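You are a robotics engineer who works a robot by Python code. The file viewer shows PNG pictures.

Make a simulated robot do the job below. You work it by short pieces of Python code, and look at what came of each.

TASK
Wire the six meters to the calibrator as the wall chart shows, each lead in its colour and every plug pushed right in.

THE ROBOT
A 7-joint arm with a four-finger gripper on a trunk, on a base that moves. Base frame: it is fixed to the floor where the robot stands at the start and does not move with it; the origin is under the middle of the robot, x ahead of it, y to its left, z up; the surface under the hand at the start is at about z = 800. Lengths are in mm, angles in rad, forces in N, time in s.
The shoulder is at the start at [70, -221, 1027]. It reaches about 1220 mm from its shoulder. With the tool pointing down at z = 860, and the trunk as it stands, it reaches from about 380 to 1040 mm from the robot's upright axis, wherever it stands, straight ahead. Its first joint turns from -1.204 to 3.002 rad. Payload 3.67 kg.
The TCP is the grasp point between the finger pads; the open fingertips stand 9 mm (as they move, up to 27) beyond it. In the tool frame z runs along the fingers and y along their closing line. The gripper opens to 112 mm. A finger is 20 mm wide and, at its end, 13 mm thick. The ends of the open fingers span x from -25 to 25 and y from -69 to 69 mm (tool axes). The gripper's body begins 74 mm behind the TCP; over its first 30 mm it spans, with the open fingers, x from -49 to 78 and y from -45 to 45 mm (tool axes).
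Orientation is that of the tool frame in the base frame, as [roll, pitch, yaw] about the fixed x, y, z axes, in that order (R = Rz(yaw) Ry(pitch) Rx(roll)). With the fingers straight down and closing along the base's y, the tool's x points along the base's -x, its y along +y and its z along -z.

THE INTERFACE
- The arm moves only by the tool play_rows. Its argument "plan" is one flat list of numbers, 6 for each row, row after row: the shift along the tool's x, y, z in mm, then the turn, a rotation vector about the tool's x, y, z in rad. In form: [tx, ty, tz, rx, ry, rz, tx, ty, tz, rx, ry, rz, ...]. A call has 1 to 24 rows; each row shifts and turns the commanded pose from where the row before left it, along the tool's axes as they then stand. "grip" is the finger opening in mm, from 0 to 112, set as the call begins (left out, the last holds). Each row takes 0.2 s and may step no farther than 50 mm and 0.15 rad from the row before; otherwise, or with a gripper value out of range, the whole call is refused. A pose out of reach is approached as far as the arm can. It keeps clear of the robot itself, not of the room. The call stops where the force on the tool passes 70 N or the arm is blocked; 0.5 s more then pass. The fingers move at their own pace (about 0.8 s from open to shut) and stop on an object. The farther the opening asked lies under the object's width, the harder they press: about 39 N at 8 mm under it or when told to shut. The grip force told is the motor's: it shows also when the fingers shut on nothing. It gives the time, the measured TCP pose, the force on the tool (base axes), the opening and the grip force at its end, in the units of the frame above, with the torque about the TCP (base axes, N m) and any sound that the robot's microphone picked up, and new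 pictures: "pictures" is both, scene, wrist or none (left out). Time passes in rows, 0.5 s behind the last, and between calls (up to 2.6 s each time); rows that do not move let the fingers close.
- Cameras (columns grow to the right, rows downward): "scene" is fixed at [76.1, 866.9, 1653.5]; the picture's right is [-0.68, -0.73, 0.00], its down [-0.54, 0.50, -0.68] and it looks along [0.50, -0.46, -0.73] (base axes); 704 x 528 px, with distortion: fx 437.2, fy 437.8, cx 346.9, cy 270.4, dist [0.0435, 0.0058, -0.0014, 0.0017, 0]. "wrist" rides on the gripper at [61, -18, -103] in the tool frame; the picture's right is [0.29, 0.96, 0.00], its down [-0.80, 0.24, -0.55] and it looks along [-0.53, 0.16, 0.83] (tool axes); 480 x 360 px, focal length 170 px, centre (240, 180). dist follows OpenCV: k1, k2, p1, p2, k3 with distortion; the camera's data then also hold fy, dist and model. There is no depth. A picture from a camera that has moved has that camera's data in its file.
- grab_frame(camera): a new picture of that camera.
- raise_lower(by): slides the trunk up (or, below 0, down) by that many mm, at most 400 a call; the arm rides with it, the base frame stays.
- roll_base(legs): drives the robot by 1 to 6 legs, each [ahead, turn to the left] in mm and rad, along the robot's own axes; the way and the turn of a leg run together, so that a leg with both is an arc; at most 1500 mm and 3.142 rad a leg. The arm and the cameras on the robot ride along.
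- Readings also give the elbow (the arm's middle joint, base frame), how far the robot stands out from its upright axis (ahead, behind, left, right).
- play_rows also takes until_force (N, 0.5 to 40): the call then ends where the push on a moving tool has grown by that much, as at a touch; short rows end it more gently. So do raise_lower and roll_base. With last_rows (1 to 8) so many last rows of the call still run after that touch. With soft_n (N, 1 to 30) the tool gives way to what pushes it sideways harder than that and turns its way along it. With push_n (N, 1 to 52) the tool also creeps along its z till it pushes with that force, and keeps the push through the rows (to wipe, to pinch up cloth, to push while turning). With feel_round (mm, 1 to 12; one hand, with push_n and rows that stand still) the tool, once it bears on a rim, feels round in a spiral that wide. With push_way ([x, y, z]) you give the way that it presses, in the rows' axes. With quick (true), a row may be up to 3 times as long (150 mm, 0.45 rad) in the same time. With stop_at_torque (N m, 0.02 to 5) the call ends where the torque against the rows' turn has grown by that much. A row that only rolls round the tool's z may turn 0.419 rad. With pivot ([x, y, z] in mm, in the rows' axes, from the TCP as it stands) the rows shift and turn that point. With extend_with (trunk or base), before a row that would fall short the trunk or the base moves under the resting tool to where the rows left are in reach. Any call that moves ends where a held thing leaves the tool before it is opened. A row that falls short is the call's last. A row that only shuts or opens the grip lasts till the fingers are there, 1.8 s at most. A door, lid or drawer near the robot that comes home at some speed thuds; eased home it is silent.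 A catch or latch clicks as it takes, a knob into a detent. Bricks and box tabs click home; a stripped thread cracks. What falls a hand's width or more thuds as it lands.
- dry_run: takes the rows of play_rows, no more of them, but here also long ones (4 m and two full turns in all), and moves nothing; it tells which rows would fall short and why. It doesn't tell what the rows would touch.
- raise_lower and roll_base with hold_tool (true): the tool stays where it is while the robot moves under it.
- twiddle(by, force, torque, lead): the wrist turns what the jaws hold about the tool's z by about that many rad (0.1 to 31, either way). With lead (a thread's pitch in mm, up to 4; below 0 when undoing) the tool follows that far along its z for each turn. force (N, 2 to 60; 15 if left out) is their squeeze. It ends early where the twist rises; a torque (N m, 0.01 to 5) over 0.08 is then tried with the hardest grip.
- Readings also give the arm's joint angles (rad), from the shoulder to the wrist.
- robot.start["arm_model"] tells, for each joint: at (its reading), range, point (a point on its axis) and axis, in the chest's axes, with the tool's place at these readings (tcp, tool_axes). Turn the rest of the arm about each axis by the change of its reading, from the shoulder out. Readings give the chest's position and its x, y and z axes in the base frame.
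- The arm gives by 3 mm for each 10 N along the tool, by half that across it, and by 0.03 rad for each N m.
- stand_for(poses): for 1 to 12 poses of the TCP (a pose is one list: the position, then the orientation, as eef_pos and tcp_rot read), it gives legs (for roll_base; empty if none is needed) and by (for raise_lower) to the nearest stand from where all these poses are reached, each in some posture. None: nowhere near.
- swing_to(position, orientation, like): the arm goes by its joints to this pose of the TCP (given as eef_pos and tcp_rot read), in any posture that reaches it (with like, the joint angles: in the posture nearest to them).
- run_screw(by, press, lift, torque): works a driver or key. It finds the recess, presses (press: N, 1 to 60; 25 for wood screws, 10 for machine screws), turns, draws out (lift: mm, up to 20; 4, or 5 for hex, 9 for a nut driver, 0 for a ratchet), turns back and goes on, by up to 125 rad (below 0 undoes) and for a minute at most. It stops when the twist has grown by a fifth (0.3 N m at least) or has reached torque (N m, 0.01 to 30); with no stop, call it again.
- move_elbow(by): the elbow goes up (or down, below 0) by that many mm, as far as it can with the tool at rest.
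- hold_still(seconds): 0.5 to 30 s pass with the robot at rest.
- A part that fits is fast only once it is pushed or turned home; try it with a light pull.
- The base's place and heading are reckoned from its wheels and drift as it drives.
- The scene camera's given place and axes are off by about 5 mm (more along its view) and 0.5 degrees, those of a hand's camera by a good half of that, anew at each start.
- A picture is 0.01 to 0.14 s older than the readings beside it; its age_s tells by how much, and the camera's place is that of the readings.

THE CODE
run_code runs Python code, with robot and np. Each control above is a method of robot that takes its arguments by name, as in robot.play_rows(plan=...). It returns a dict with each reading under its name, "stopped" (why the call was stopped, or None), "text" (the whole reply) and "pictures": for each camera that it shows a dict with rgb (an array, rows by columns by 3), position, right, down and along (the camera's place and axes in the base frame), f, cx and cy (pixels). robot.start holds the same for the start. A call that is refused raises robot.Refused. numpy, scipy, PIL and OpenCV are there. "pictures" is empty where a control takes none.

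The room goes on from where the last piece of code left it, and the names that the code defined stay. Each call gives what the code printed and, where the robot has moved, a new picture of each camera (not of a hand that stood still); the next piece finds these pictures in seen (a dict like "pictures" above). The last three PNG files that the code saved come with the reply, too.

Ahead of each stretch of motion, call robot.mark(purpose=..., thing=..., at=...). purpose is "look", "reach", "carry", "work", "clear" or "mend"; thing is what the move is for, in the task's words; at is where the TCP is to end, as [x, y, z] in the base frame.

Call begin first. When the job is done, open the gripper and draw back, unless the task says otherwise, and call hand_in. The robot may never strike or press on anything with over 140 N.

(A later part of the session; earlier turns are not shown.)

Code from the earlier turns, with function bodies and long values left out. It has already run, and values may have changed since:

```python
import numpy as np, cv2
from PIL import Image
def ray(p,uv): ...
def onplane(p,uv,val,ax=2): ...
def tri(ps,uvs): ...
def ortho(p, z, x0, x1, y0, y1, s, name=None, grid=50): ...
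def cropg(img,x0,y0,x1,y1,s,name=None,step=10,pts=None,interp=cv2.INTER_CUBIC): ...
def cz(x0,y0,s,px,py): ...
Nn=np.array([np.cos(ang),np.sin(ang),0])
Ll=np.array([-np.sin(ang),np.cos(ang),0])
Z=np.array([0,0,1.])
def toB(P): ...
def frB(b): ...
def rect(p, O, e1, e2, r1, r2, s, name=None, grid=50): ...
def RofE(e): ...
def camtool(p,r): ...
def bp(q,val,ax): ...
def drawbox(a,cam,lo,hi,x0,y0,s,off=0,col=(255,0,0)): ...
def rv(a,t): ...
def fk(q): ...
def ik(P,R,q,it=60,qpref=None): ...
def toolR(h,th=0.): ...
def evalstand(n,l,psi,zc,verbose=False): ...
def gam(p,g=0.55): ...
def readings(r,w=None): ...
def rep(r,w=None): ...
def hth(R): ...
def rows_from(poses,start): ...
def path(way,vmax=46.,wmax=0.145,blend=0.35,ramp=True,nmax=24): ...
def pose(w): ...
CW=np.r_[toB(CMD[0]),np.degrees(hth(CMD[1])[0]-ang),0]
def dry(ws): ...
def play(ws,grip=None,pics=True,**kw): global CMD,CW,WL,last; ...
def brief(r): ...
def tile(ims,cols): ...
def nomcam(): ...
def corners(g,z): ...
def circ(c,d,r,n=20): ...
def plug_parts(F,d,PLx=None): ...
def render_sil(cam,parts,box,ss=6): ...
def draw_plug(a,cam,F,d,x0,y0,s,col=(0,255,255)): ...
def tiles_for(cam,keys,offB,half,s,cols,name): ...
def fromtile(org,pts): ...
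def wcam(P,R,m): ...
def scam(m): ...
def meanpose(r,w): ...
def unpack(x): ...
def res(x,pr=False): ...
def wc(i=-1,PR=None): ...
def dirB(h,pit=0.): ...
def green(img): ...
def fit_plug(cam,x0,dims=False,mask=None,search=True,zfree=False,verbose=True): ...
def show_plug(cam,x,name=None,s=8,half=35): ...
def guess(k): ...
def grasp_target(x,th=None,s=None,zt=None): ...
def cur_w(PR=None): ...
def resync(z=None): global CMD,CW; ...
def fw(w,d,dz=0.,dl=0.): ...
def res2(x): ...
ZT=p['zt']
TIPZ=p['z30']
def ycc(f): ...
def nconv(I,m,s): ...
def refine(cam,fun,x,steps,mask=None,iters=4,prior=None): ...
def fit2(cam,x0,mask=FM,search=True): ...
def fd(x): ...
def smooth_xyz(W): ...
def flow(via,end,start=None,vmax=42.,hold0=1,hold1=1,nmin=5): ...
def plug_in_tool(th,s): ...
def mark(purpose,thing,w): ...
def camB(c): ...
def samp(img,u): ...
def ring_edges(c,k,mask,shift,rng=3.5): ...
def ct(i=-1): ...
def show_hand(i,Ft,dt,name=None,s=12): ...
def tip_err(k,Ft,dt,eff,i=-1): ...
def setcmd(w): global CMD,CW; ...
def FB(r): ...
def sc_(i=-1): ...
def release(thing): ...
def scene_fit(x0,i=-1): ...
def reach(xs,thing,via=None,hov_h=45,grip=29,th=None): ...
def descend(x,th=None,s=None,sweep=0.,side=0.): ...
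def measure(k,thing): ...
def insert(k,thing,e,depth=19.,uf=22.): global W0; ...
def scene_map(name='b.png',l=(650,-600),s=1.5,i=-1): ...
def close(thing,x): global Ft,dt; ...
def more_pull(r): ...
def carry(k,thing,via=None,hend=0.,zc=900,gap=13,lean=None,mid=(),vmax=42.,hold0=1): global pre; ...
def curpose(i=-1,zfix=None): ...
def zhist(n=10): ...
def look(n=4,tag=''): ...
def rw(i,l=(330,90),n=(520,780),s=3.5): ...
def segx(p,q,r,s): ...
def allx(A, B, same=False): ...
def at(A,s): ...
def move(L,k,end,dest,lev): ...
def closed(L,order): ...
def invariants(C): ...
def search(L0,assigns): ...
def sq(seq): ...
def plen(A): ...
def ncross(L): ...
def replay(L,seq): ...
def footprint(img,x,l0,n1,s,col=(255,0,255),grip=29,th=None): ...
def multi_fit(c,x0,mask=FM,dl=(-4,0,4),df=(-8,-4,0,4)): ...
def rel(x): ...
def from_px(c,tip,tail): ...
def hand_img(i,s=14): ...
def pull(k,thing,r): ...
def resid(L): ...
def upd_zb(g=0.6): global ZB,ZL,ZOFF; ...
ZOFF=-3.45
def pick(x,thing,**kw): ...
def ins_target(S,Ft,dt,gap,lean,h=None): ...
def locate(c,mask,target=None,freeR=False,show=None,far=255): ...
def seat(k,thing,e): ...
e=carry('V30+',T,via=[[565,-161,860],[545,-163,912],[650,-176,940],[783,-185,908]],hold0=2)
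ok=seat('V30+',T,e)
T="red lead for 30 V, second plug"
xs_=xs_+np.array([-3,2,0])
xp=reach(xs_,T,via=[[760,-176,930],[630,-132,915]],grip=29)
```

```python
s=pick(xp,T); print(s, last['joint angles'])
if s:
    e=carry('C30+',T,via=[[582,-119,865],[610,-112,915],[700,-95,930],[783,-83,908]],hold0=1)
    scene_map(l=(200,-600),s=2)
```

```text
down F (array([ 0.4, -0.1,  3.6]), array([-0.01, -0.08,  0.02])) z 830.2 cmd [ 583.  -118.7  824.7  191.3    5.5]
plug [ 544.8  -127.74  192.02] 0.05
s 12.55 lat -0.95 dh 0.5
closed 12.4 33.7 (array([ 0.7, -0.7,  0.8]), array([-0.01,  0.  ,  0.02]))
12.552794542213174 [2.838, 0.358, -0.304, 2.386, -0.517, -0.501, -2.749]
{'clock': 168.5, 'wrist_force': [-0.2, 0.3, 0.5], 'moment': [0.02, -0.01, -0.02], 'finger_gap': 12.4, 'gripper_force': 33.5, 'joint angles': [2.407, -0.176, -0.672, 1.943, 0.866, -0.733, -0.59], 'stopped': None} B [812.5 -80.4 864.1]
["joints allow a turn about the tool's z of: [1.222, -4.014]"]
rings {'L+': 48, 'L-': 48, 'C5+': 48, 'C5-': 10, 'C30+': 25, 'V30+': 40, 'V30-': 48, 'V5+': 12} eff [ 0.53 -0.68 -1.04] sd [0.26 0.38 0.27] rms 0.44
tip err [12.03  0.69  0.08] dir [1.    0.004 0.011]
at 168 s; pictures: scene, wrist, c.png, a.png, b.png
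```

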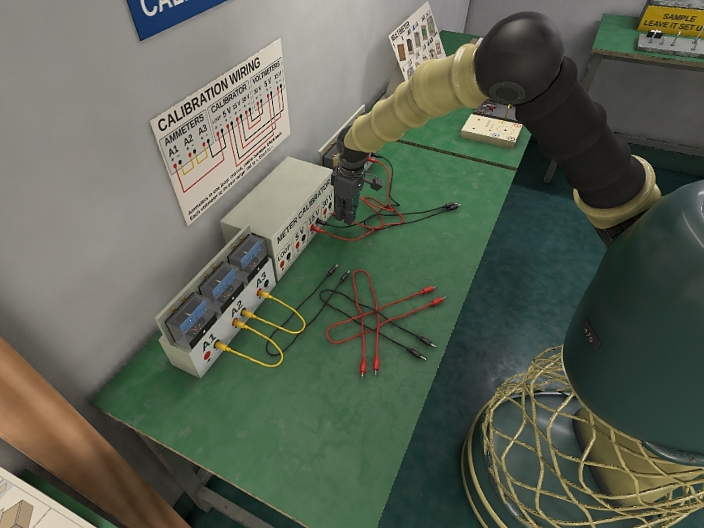

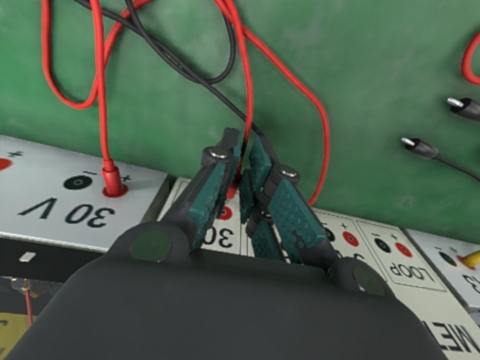

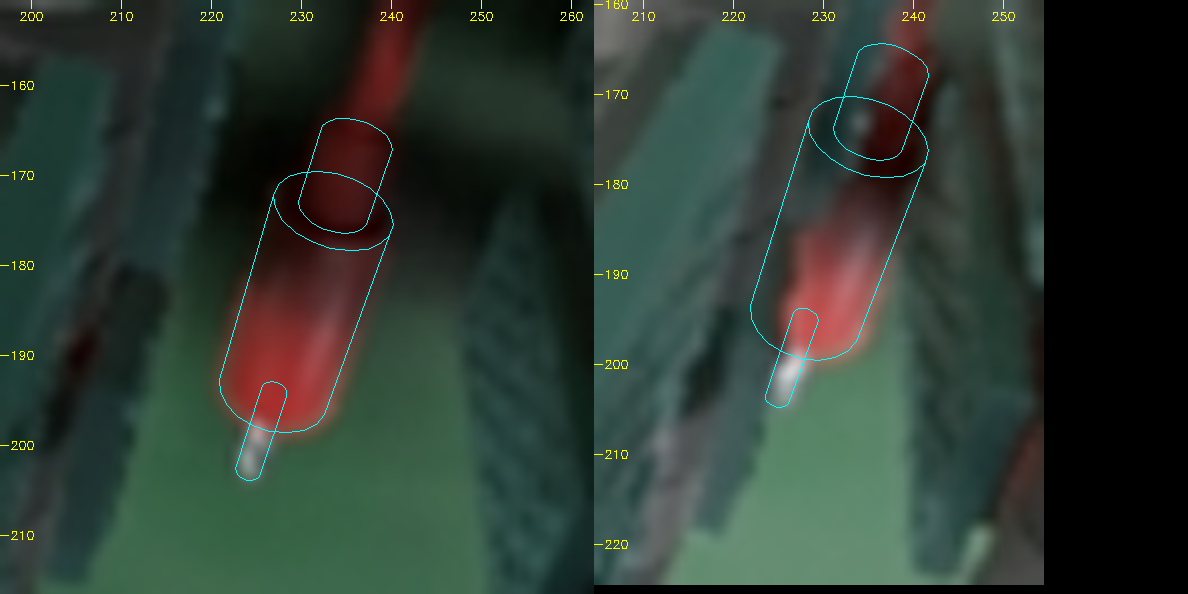

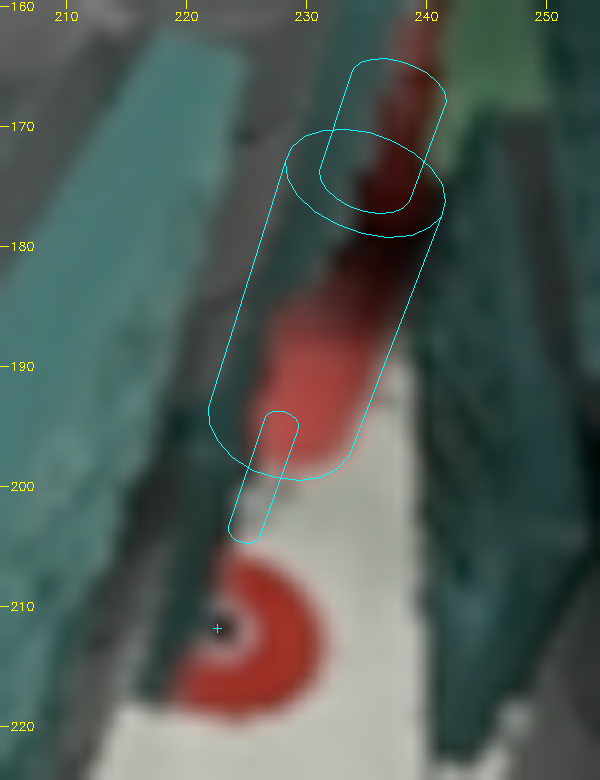

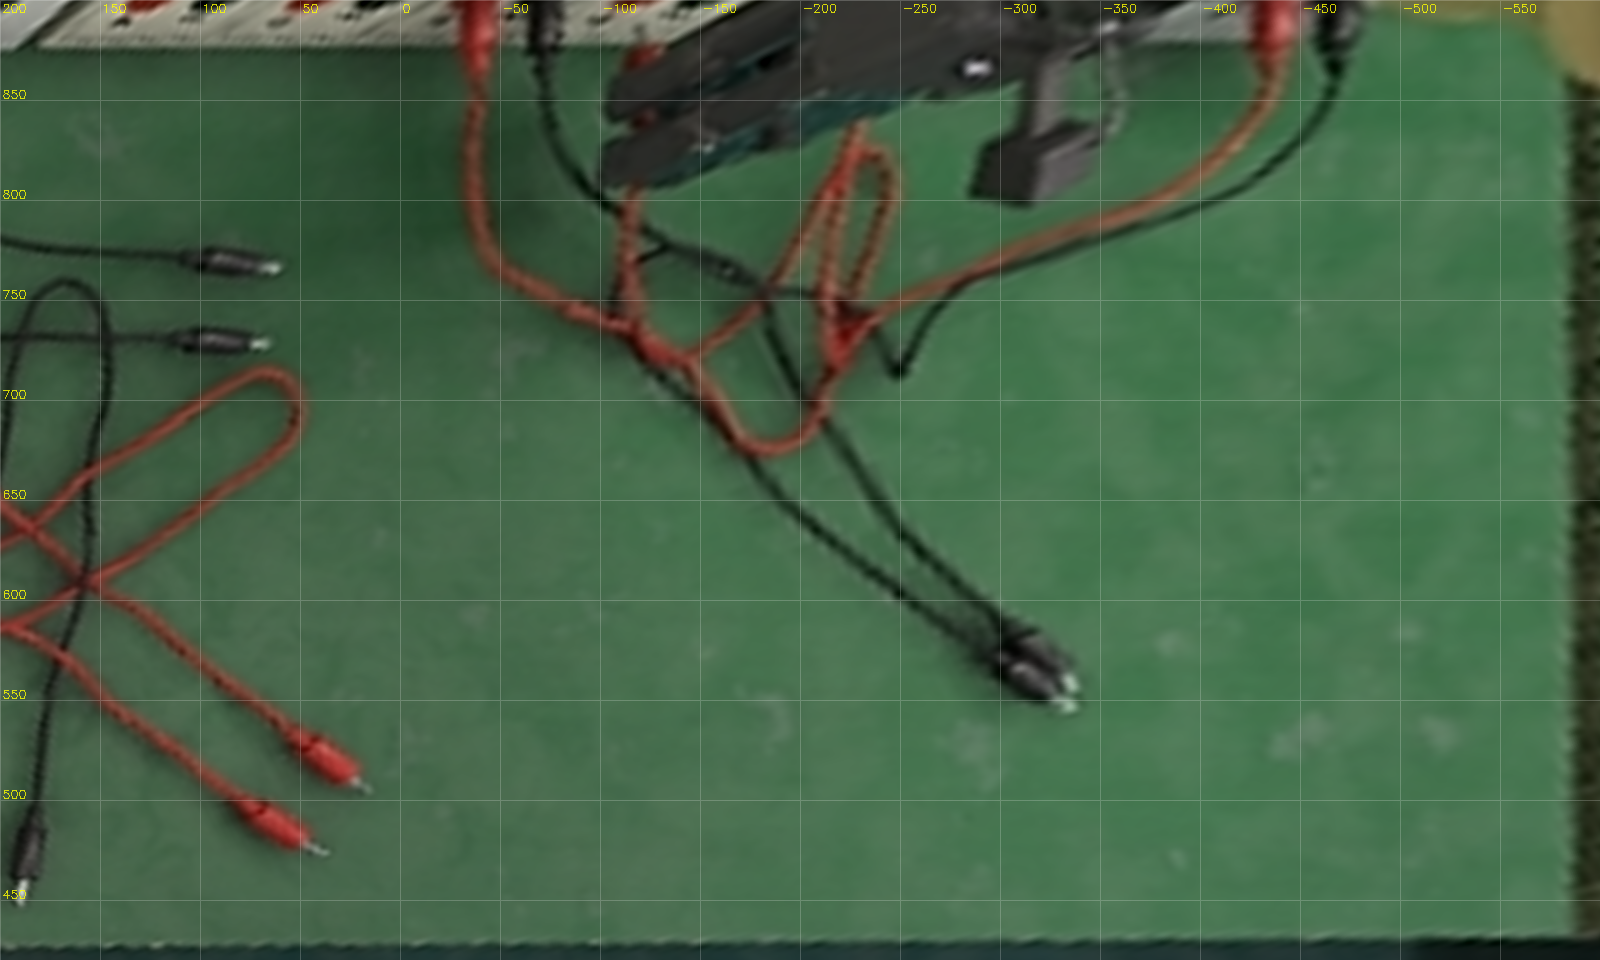

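```python
ok=seat('C30+',T,e)
print(ok)
if ok:
    release(T); look(4,'released')
scene_map(l=(200,-600),s=2)
```

```text
push (array([-17.6,   2.7,   3.7]), array([0.06, 0.27, 0.14])) heard ['heard: snap']
depth [15.8 -0.6  4.1  0.2 -0.6]
pull (array([ 3.9,  3.1, -0.3]), array([ 0.07, -0.05,  0.13])) []
rings {'L+': 44, 'L-': 48, 'C5+': 48, 'C5-': 48, 'V30+': 40, 'V30-': 48} eff [ 1.3  -1.05 -1.27] sd [0.35 0.43 0.33] rms 0.5
seated [-14.19   0.18  -0.05]
True
at 173 s; pictures: scene, wrist, c.png, b.png
```

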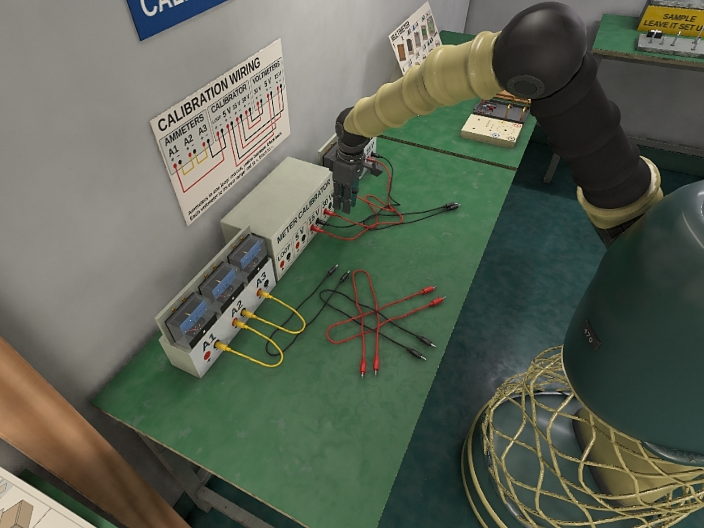

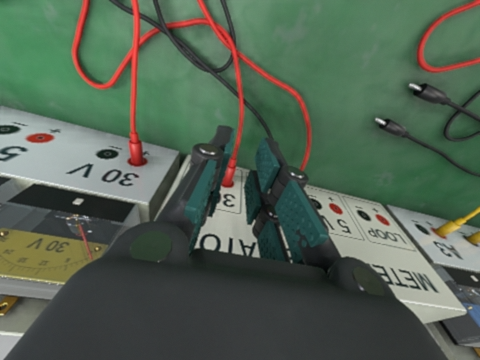

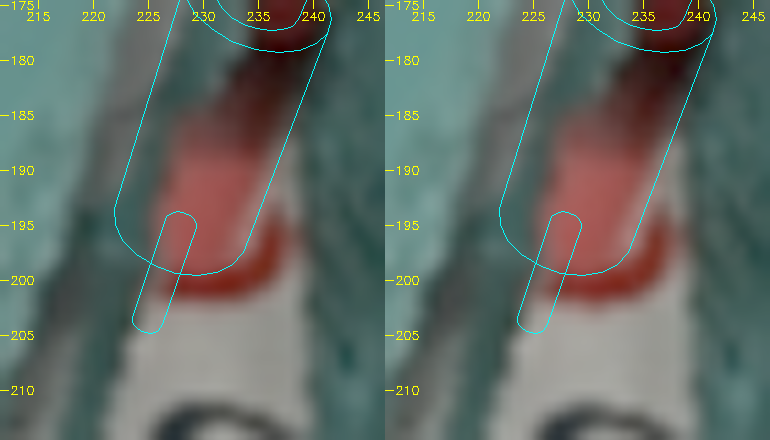

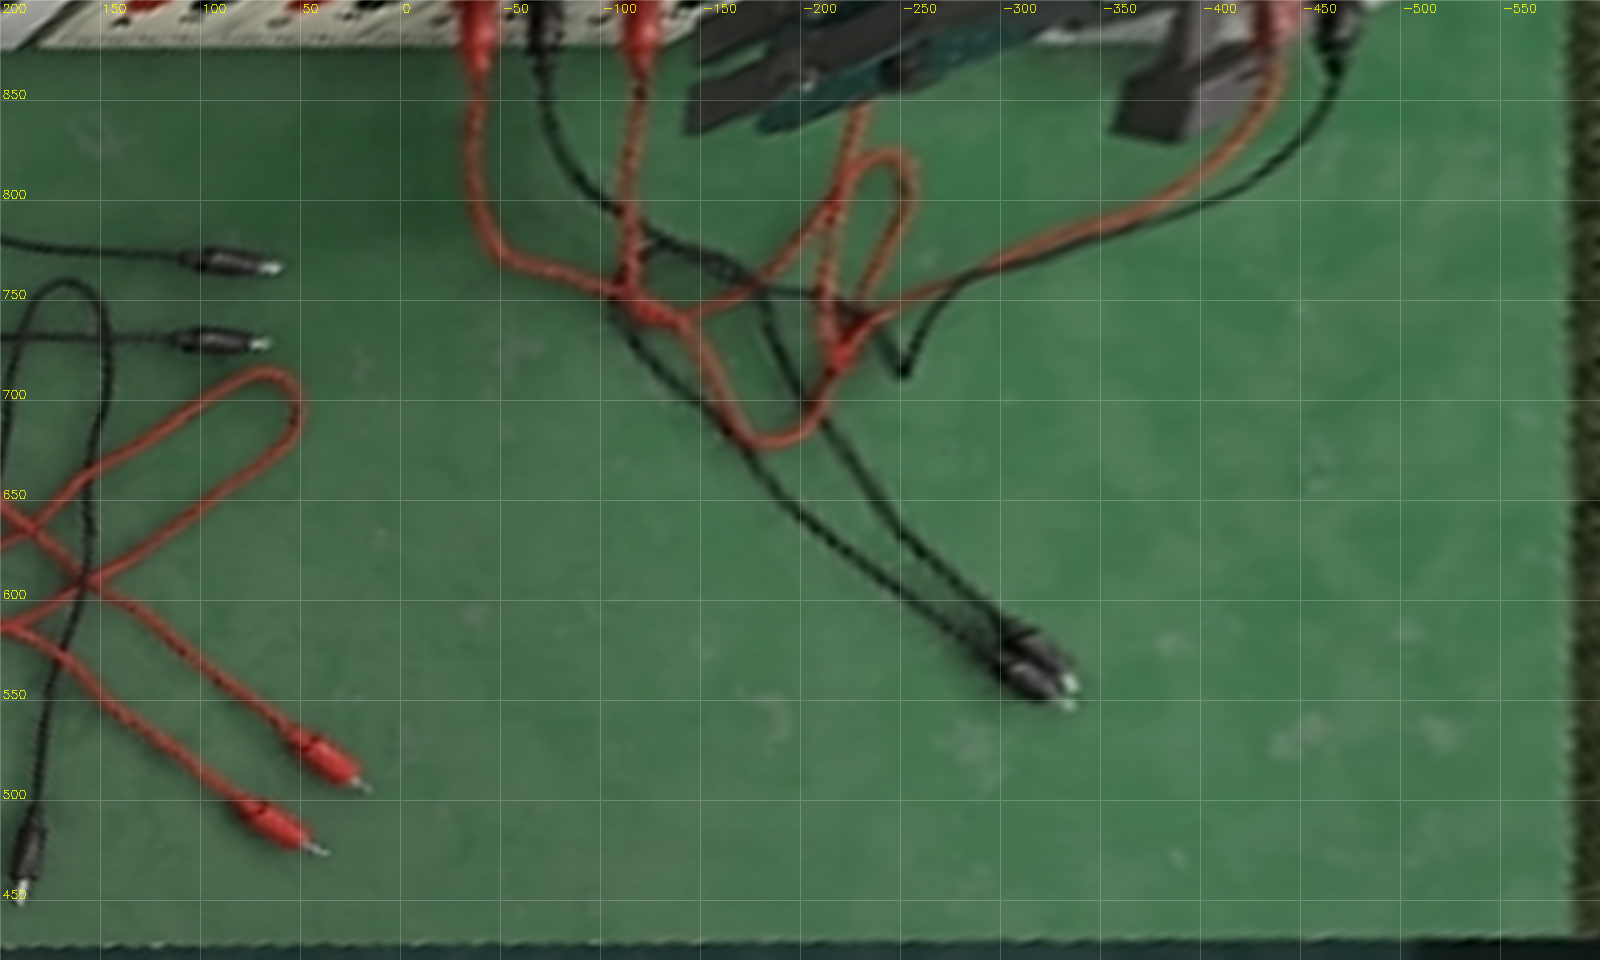

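```python
T="black lead for 30 V, first plug"
xf=np.array([562.,-331.,-131.])
g=grasp_target(xf,th=0); hov=fw(g,-65,45,10); print(hov)
ws=flow([[765,-105,935],[680,-205,920]],hov); print(len(ws),dry(ws))
print(dry(flow([[700,-230,900]],g,start=CW)))
```

```text
[ 638.23647614 -258.54249724  871.57825765 -131.            0.        ]
19 every row is in reach
every row is in reach
at 173 s; pictures: scene, wrist
```

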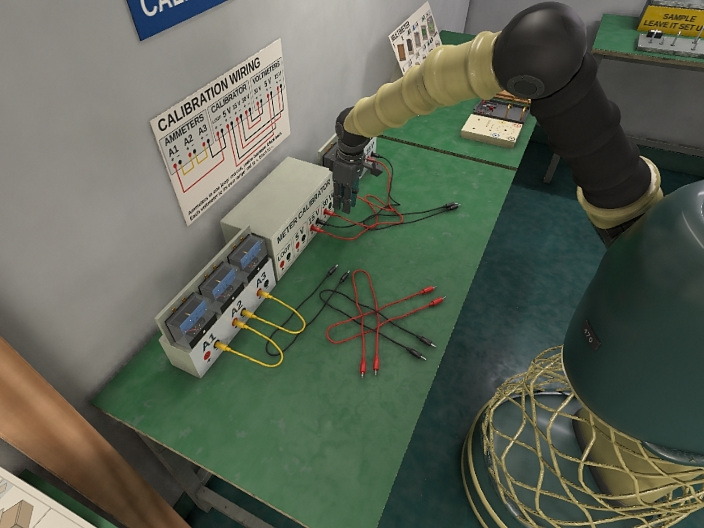

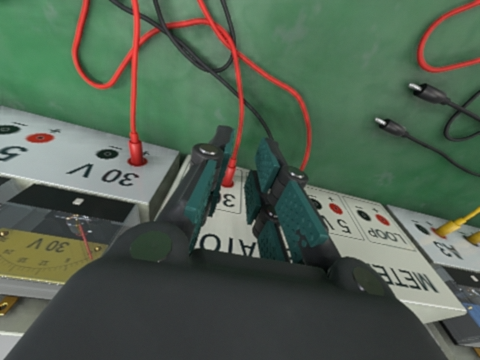

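```python
mark("reach",T,grasp_target(xf)); r=play(ws,grip=38); brief(r); look(4,T+' hover')
im=rect(wc(),Z*(ZT+2),Ll,Nn,(-150,-380),(510,730),5,None,grid=10)
Image.fromarray(im).save('a.png'); print(cur_w(),ZOFF)
```

```text
{'clock': 177.3, 'wrist_force': [-0.9, 0.3, 0.6], 'moment': [-0.04, -0.05, 0.01], 'finger_gap': 38.2, 'gripper_force': 0.0, 'joint angles': [2.389, -0.176, -1.04, 2.276, 1.021, -0.869, 1.141], 'stopped': None} B [ 640.7 -258.9  875.6]
["joints allow a turn about the tool's z of: [2.094, -5.411]"]
[ 6.40632198e+02 -2.58378873e+02  8.75686969e+02 -1.31192540e+02
  3.21343469e-01] -4.50569076251252
at 177 s; pictures: scene, wrist, a.png
```

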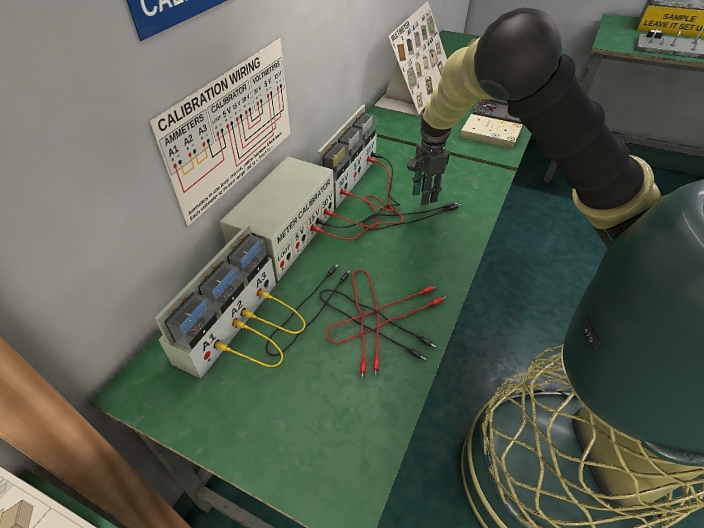

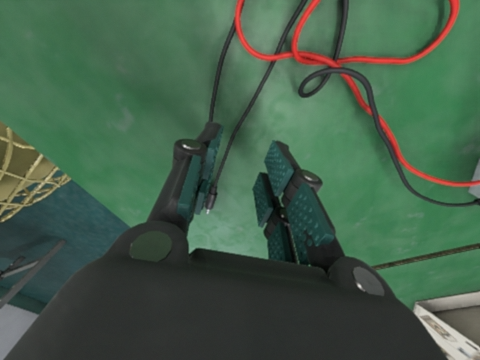

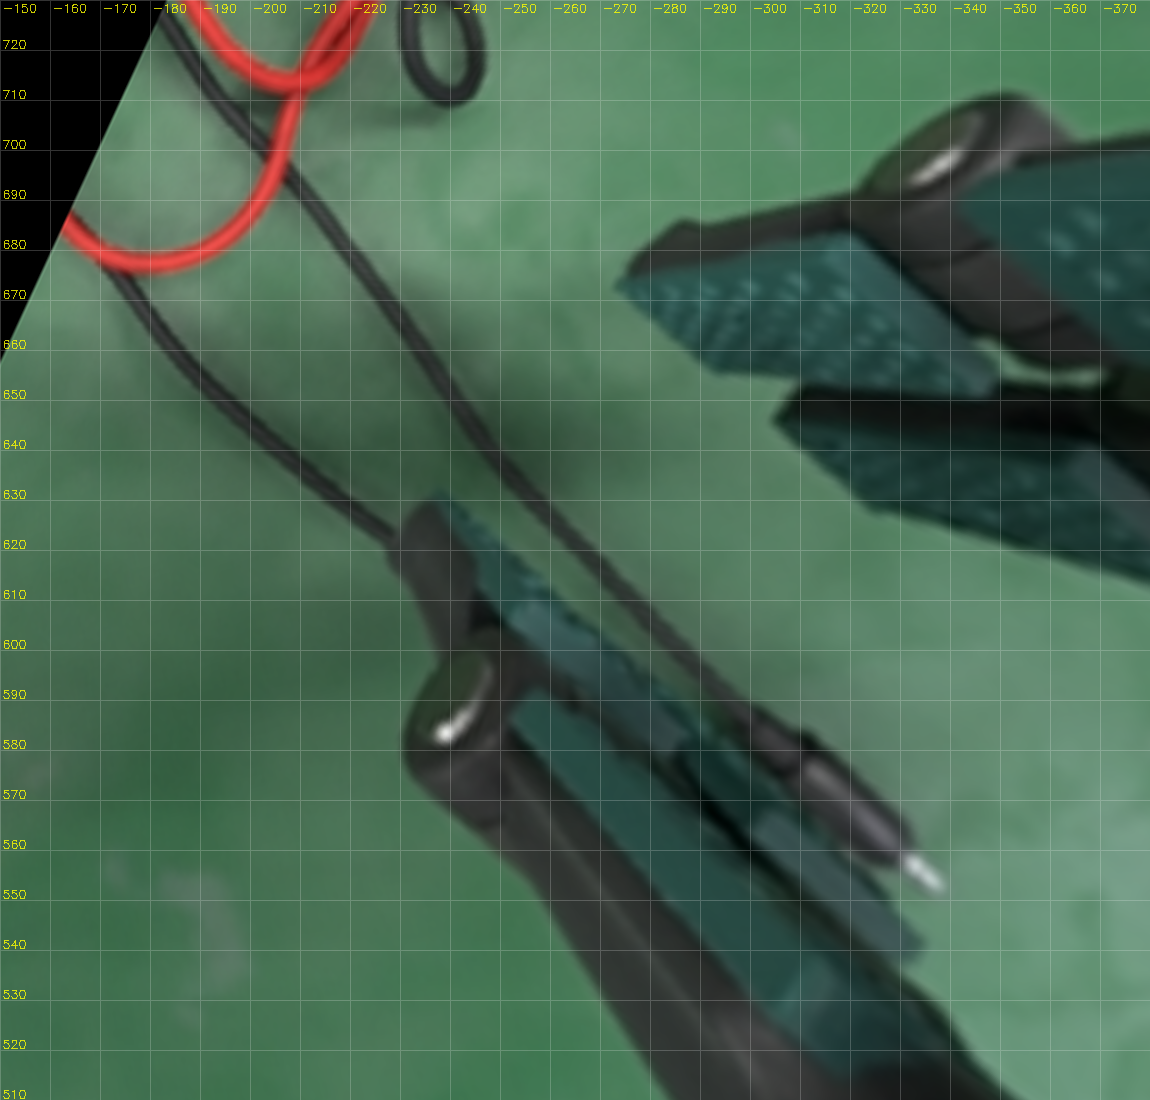

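```python
c=wc(); xf=fit2(c,[563,-325,-131]); a1=show_plug(c,xf,None,s=9,half=33)
w=cur_w(); off=CW-w; off[2]=ZOFF; off[4]=0
g0=fw(w,-24,0,4.3); g0[2]=ZT+TIPZ+0.6; g0[4]=0; g0=g0+off; g0[4]=-0.2
a=CW.copy(); H=a[2]-g0[2]; ws=[]
for f,u in((.86,.35),(.6,.8),(.33,1),(.14,1),(.04,1),(0,1)):
    q=a+(g0-a)*u; q[2]=g0[2]+H*f; ws.append(q)
r=play(ws); print(FB(r),cur_w() if 0 else toB(r['eef_pos']))
look(3,T+' between')
im=rect(wc(),Z*(ZT+2),Ll,Nn,(-150,-380),(510,730),5,None,grid=10)
Image.fromarray(im).save('a.png'); Image.fromarray(a1).save('b.png'); print(cur_w())
```

```text
plug [ 564.15 -323.59 -133.25] 0.048
(array([ 0.5, -0.2,  2.3]), array([ 0.04,  0.05, -0.01])) [ 660.34496802 -243.53710848  826.9       ]
[ 6.59559575e+02 -2.43306037e+02  8.27424189e+02 -1.31111338e+02
 -1.23206942e-01]
at 179 s; pictures: scene, wrist, a.png, b.png
```

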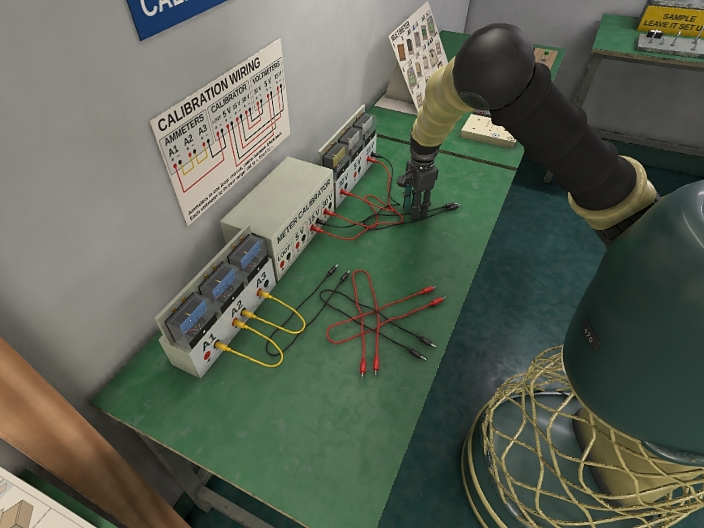

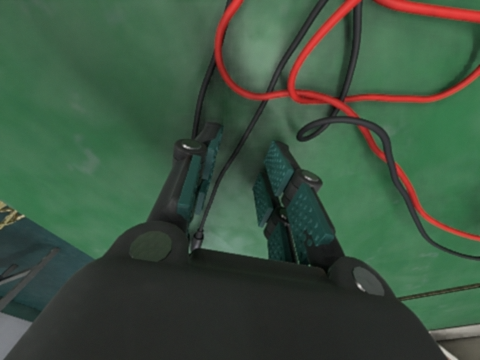

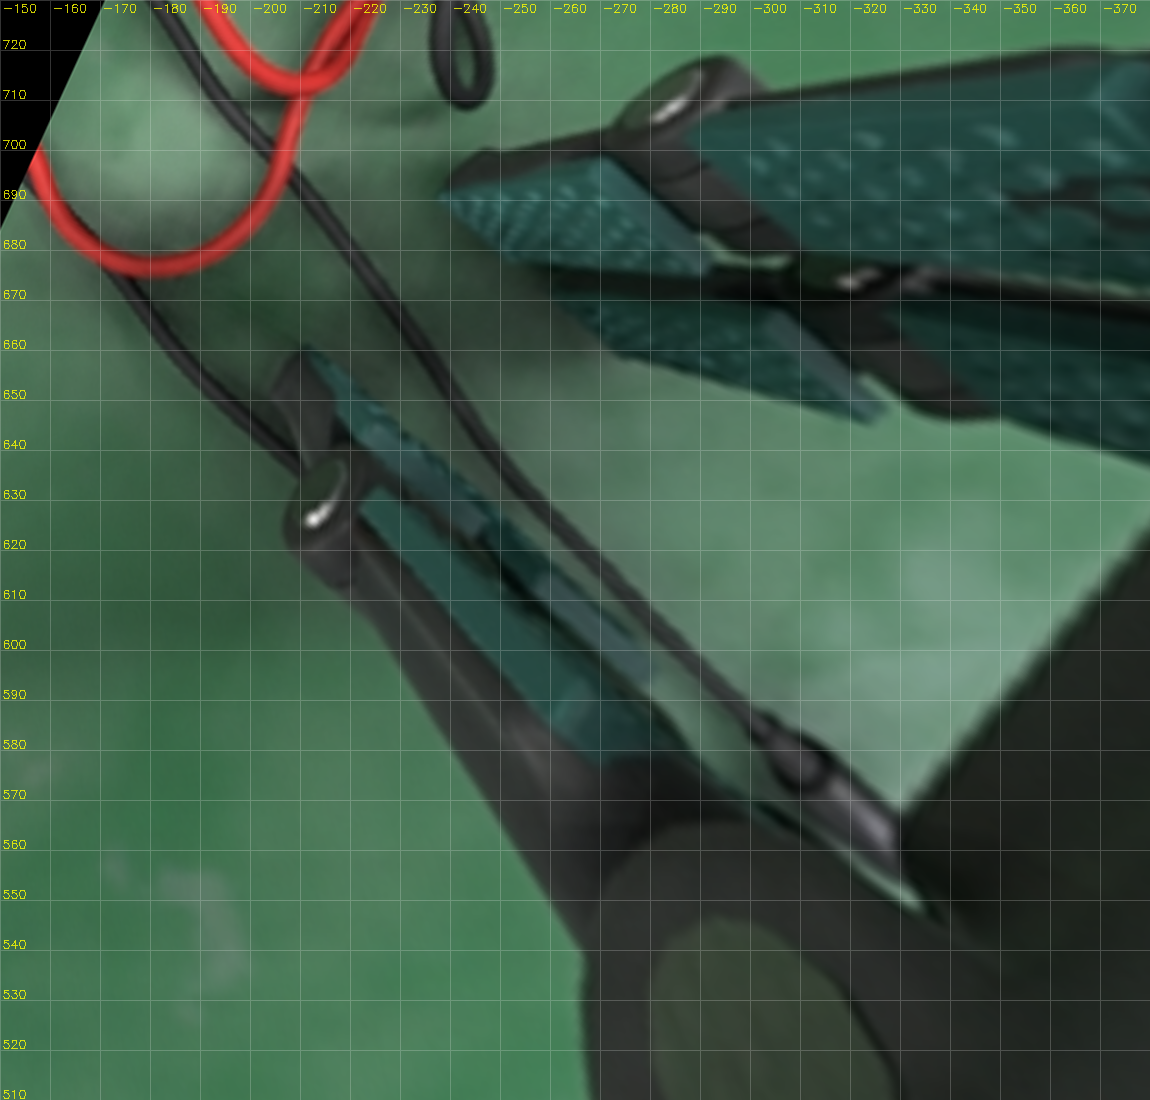

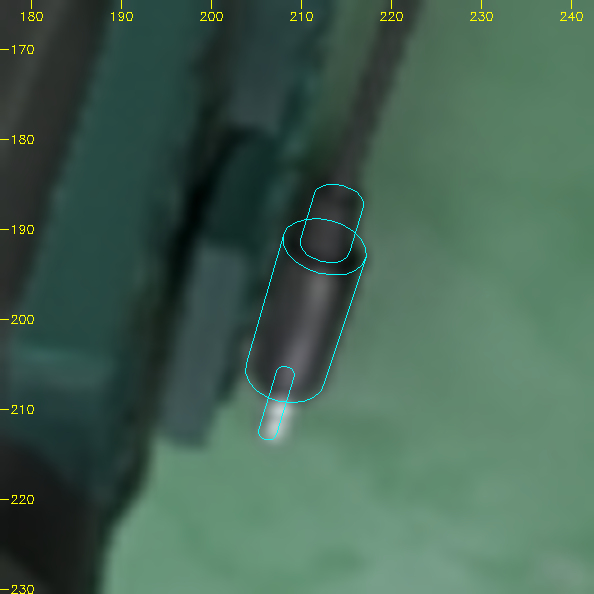

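```python
xf=np.array([564.3,-323.9,-131.5]); z0=CW[2]+0.2
off=CW-cur_w(); ws=[]
for d,sd,t in((-79,10,0),(-70,0,0),(-56,-7,0),(-38,-7,0),(-22,-5,0.5),(-10,-2,2.6),(-2,0,4.8),(0,0,5.5)):
    g=grasp_target(xf,th=t,s=15.2); q=fw(g,d,0,sd); q[:2]+=off[:2]; q[3]+=off[3]; q[2]=z0+g[2]-(ZT+TIPZ); ws.append(q)
print(np.round(ws,1),CW)
r=play(ws); print(FB(r),toB(r['eef_pos']))
look(3,T+' swept'); c=wc(); x2=fit2(c,xf); show_plug(c,x2,'c.png',s=9,half=33); print(rel(x2))
scene_map(l=(-50,-450),s=3)
```

```text
[[ 6.485e+02 -2.413e+02  8.229e+02 -1.314e+02  0.000e+00]
 [ 6.350e+02 -2.414e+02  8.229e+02 -1.314e+02  0.000e+00]
 [ 6.205e+02 -2.472e+02  8.229e+02 -1.314e+02  0.000e+00]
 [ 6.086e+02 -2.607e+02  8.229e+02 -1.314e+02  0.000e+00]
 [ 5.996e+02 -2.738e+02  8.231e+02 -1.314e+02  5.000e-01]
 [ 5.946e+02 -2.841e+02  8.240e+02 -1.314e+02  2.600e+00]
 [ 5.914e+02 -2.907e+02  8.249e+02 -1.314e+02  4.800e+00]
 [ 5.903e+02 -2.919e+02  8.251e+02 -1.314e+02  5.500e+00]] [ 6.57278425e+02 -2.43314425e+02  8.22672567e+02 -1.31000000e+02
 -2.00000000e-01]
(array([1. , 0.9, 0.2]), array([-0.03, -0.04, -0.02])) [ 592.85408342 -292.0099926   831.2       ]
plug [ 564.2  -324.37 -132.16] 0.051
(np.float64(14.201683851943276), np.float64(0.06612140919227016), np.float64(-0.5972537999148528))
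at 182 s; pictures: scene, wrist, c.png, b.png
```

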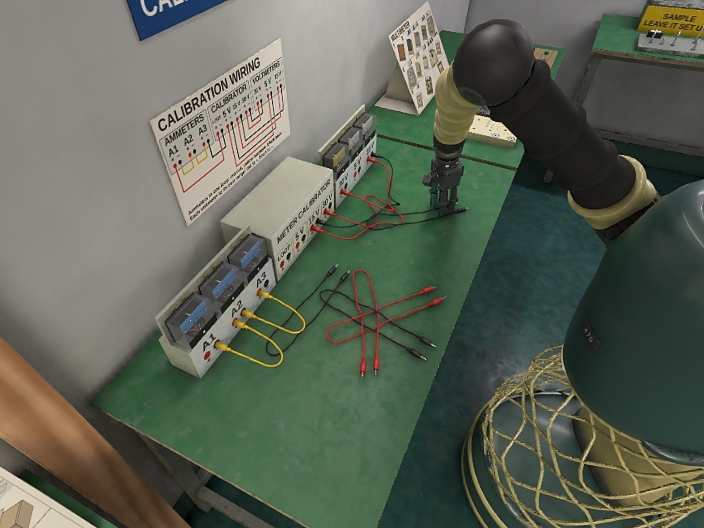

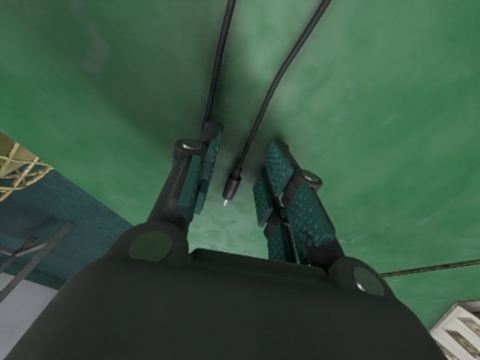

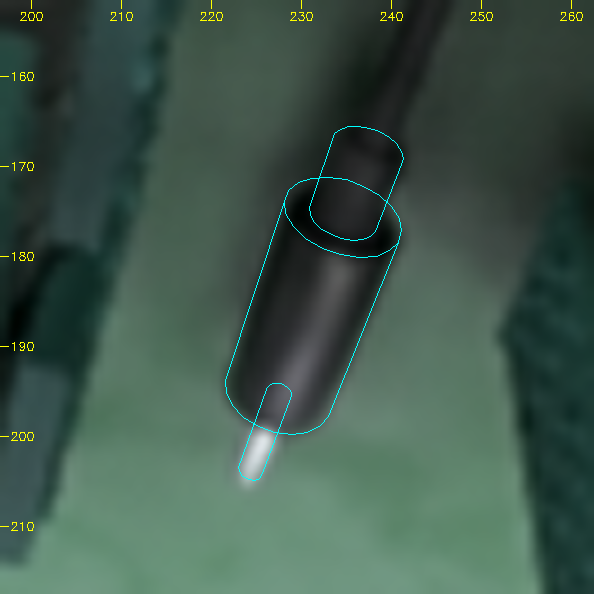

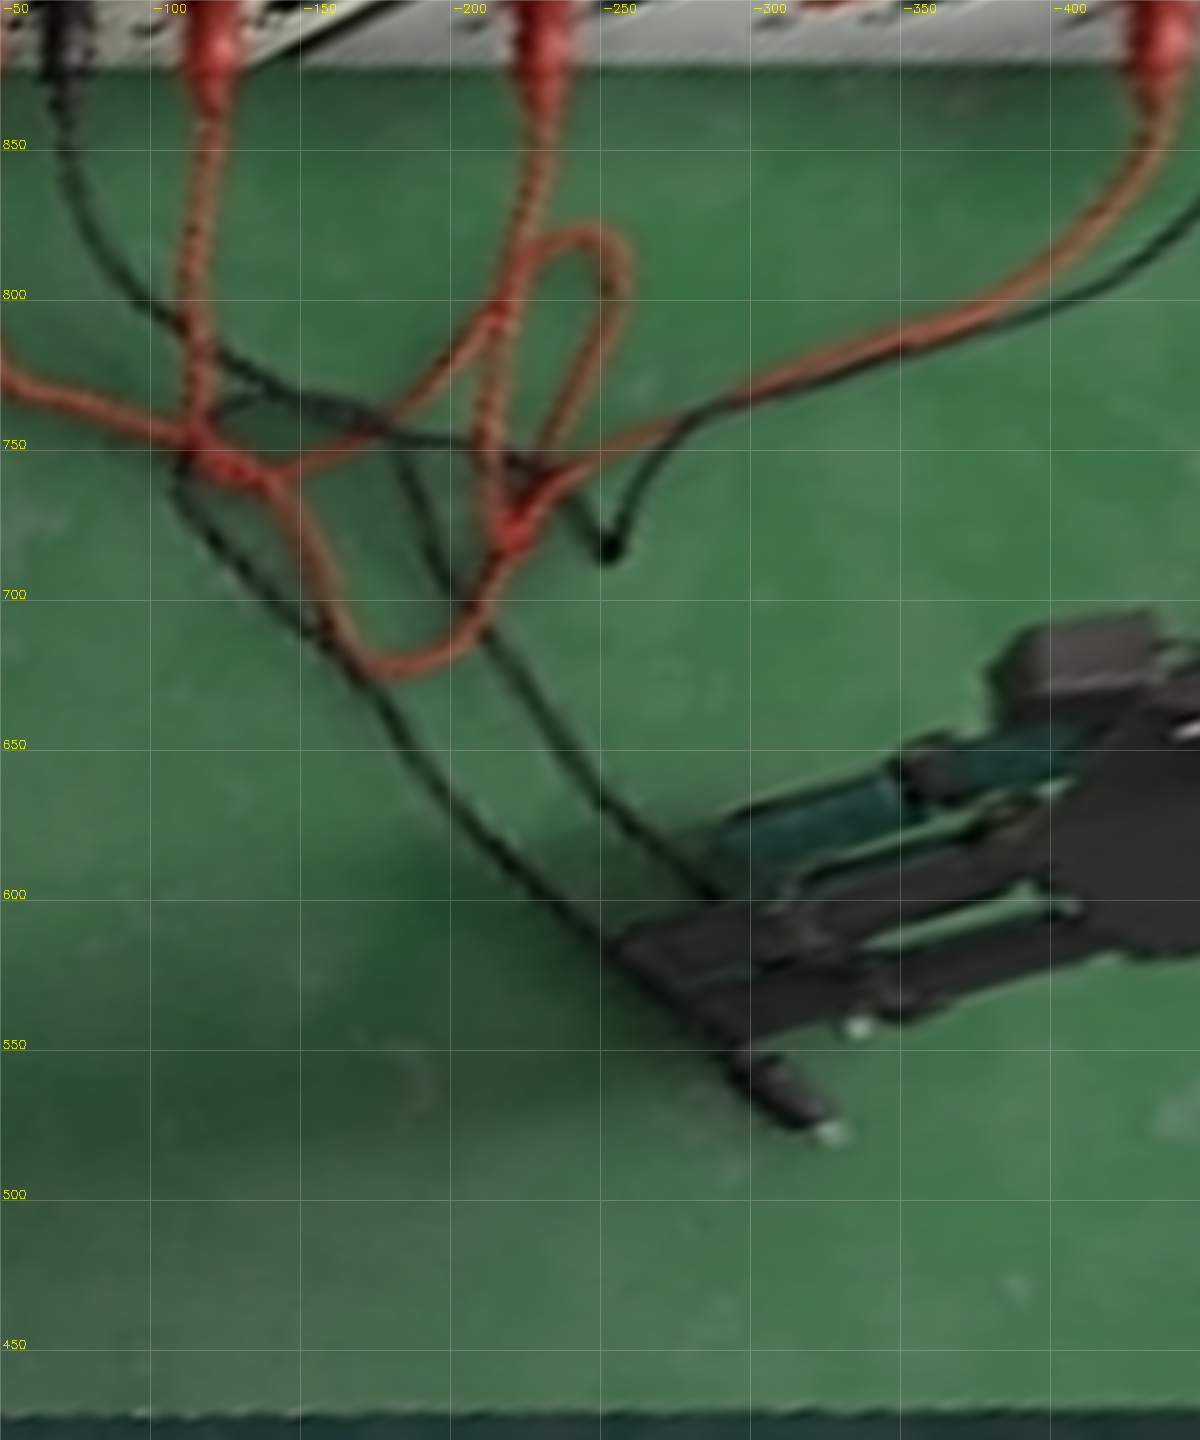

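```python
r=play([fw(CW,0,-1.5)]); print(FB(r),toB(r['eef_pos']))
s=close(T,x2); print(s)
```

```text
(array([2.1, 0.9, 4.2]), array([ 0.21,  0.01, -0.07])) [ 592.34886725 -292.78119726  830.4       ]
plug [ 563.44 -325.02 -132.15] 0.053
s 14.46 lat -0.06 dh -0.6
closed 12.4 34.0 (array([1.1, 0.2, 2.6]), array([ 0.  ,  0.04, -0.01]))
14.456949523071426
at 183 s; pictures: scene, wrist, c.png
```

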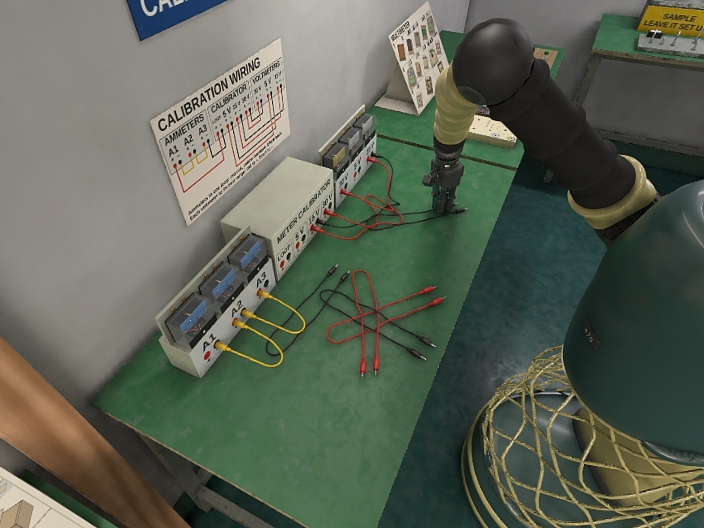

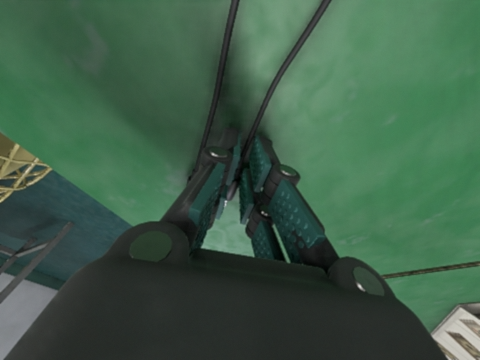

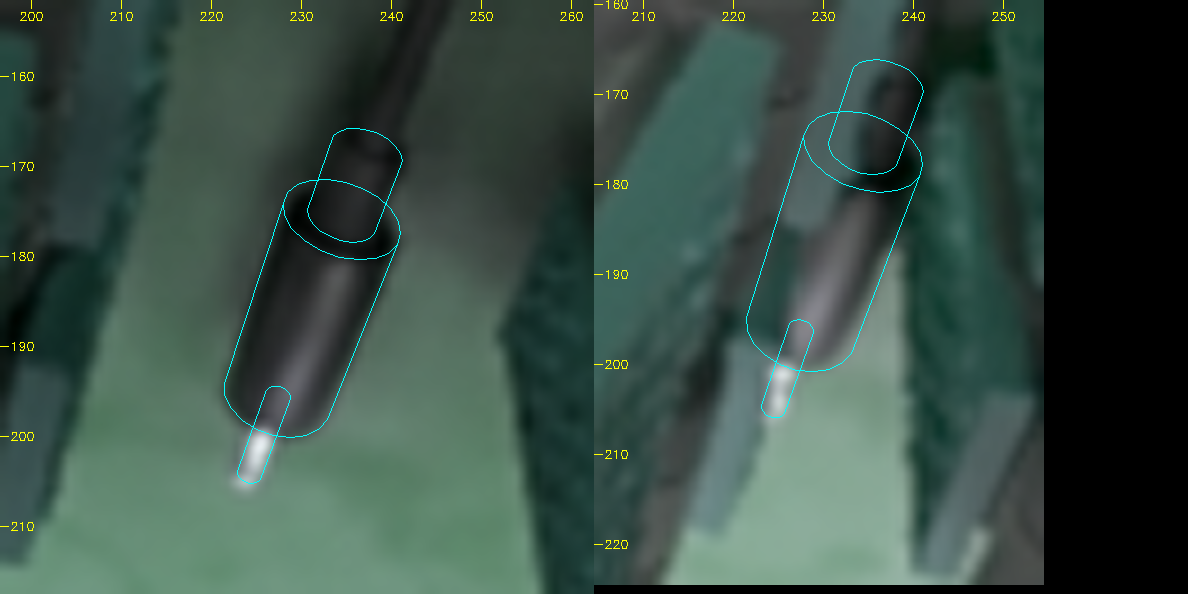

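```python
e=carry('V30-',T,via=[[588,-296,865],[610,-290,915],[700,-255,930],[783,-224,908]],hold0=1)
scene_map(l=(200,-600),s=2)
```

```text
{'clock': 187.4, 'wrist_force': [-0.4, -0.8, 0.1], 'moment': [-0.02, 0.02, 0.03], 'finger_gap': 12.4, 'gripper_force': 33.8, 'joint angles': [2.594, 0.199, -0.625, 1.951, 0.351, -0.552, -0.405], 'stopped': None} B [ 810.8 -219.8  863.5]
["joints allow a turn about the tool's z of: [4.014, -3.665]"]
rings {'C15+': 36, 'C15-': 38, 'C30+': 22, 'V30-': 27, 'V5+': 40, 'V5-': 48, 'V15+': 40, 'V15-': 21} eff [ 0.86 -0.91 -1.49] sd [0.28 0.43 0.29] rms 0.7
tip err [11.89  1.82  1.62] dir [1.    0.008 0.01 ]
at 188 s; pictures: scene, wrist, a.png, b.png
```

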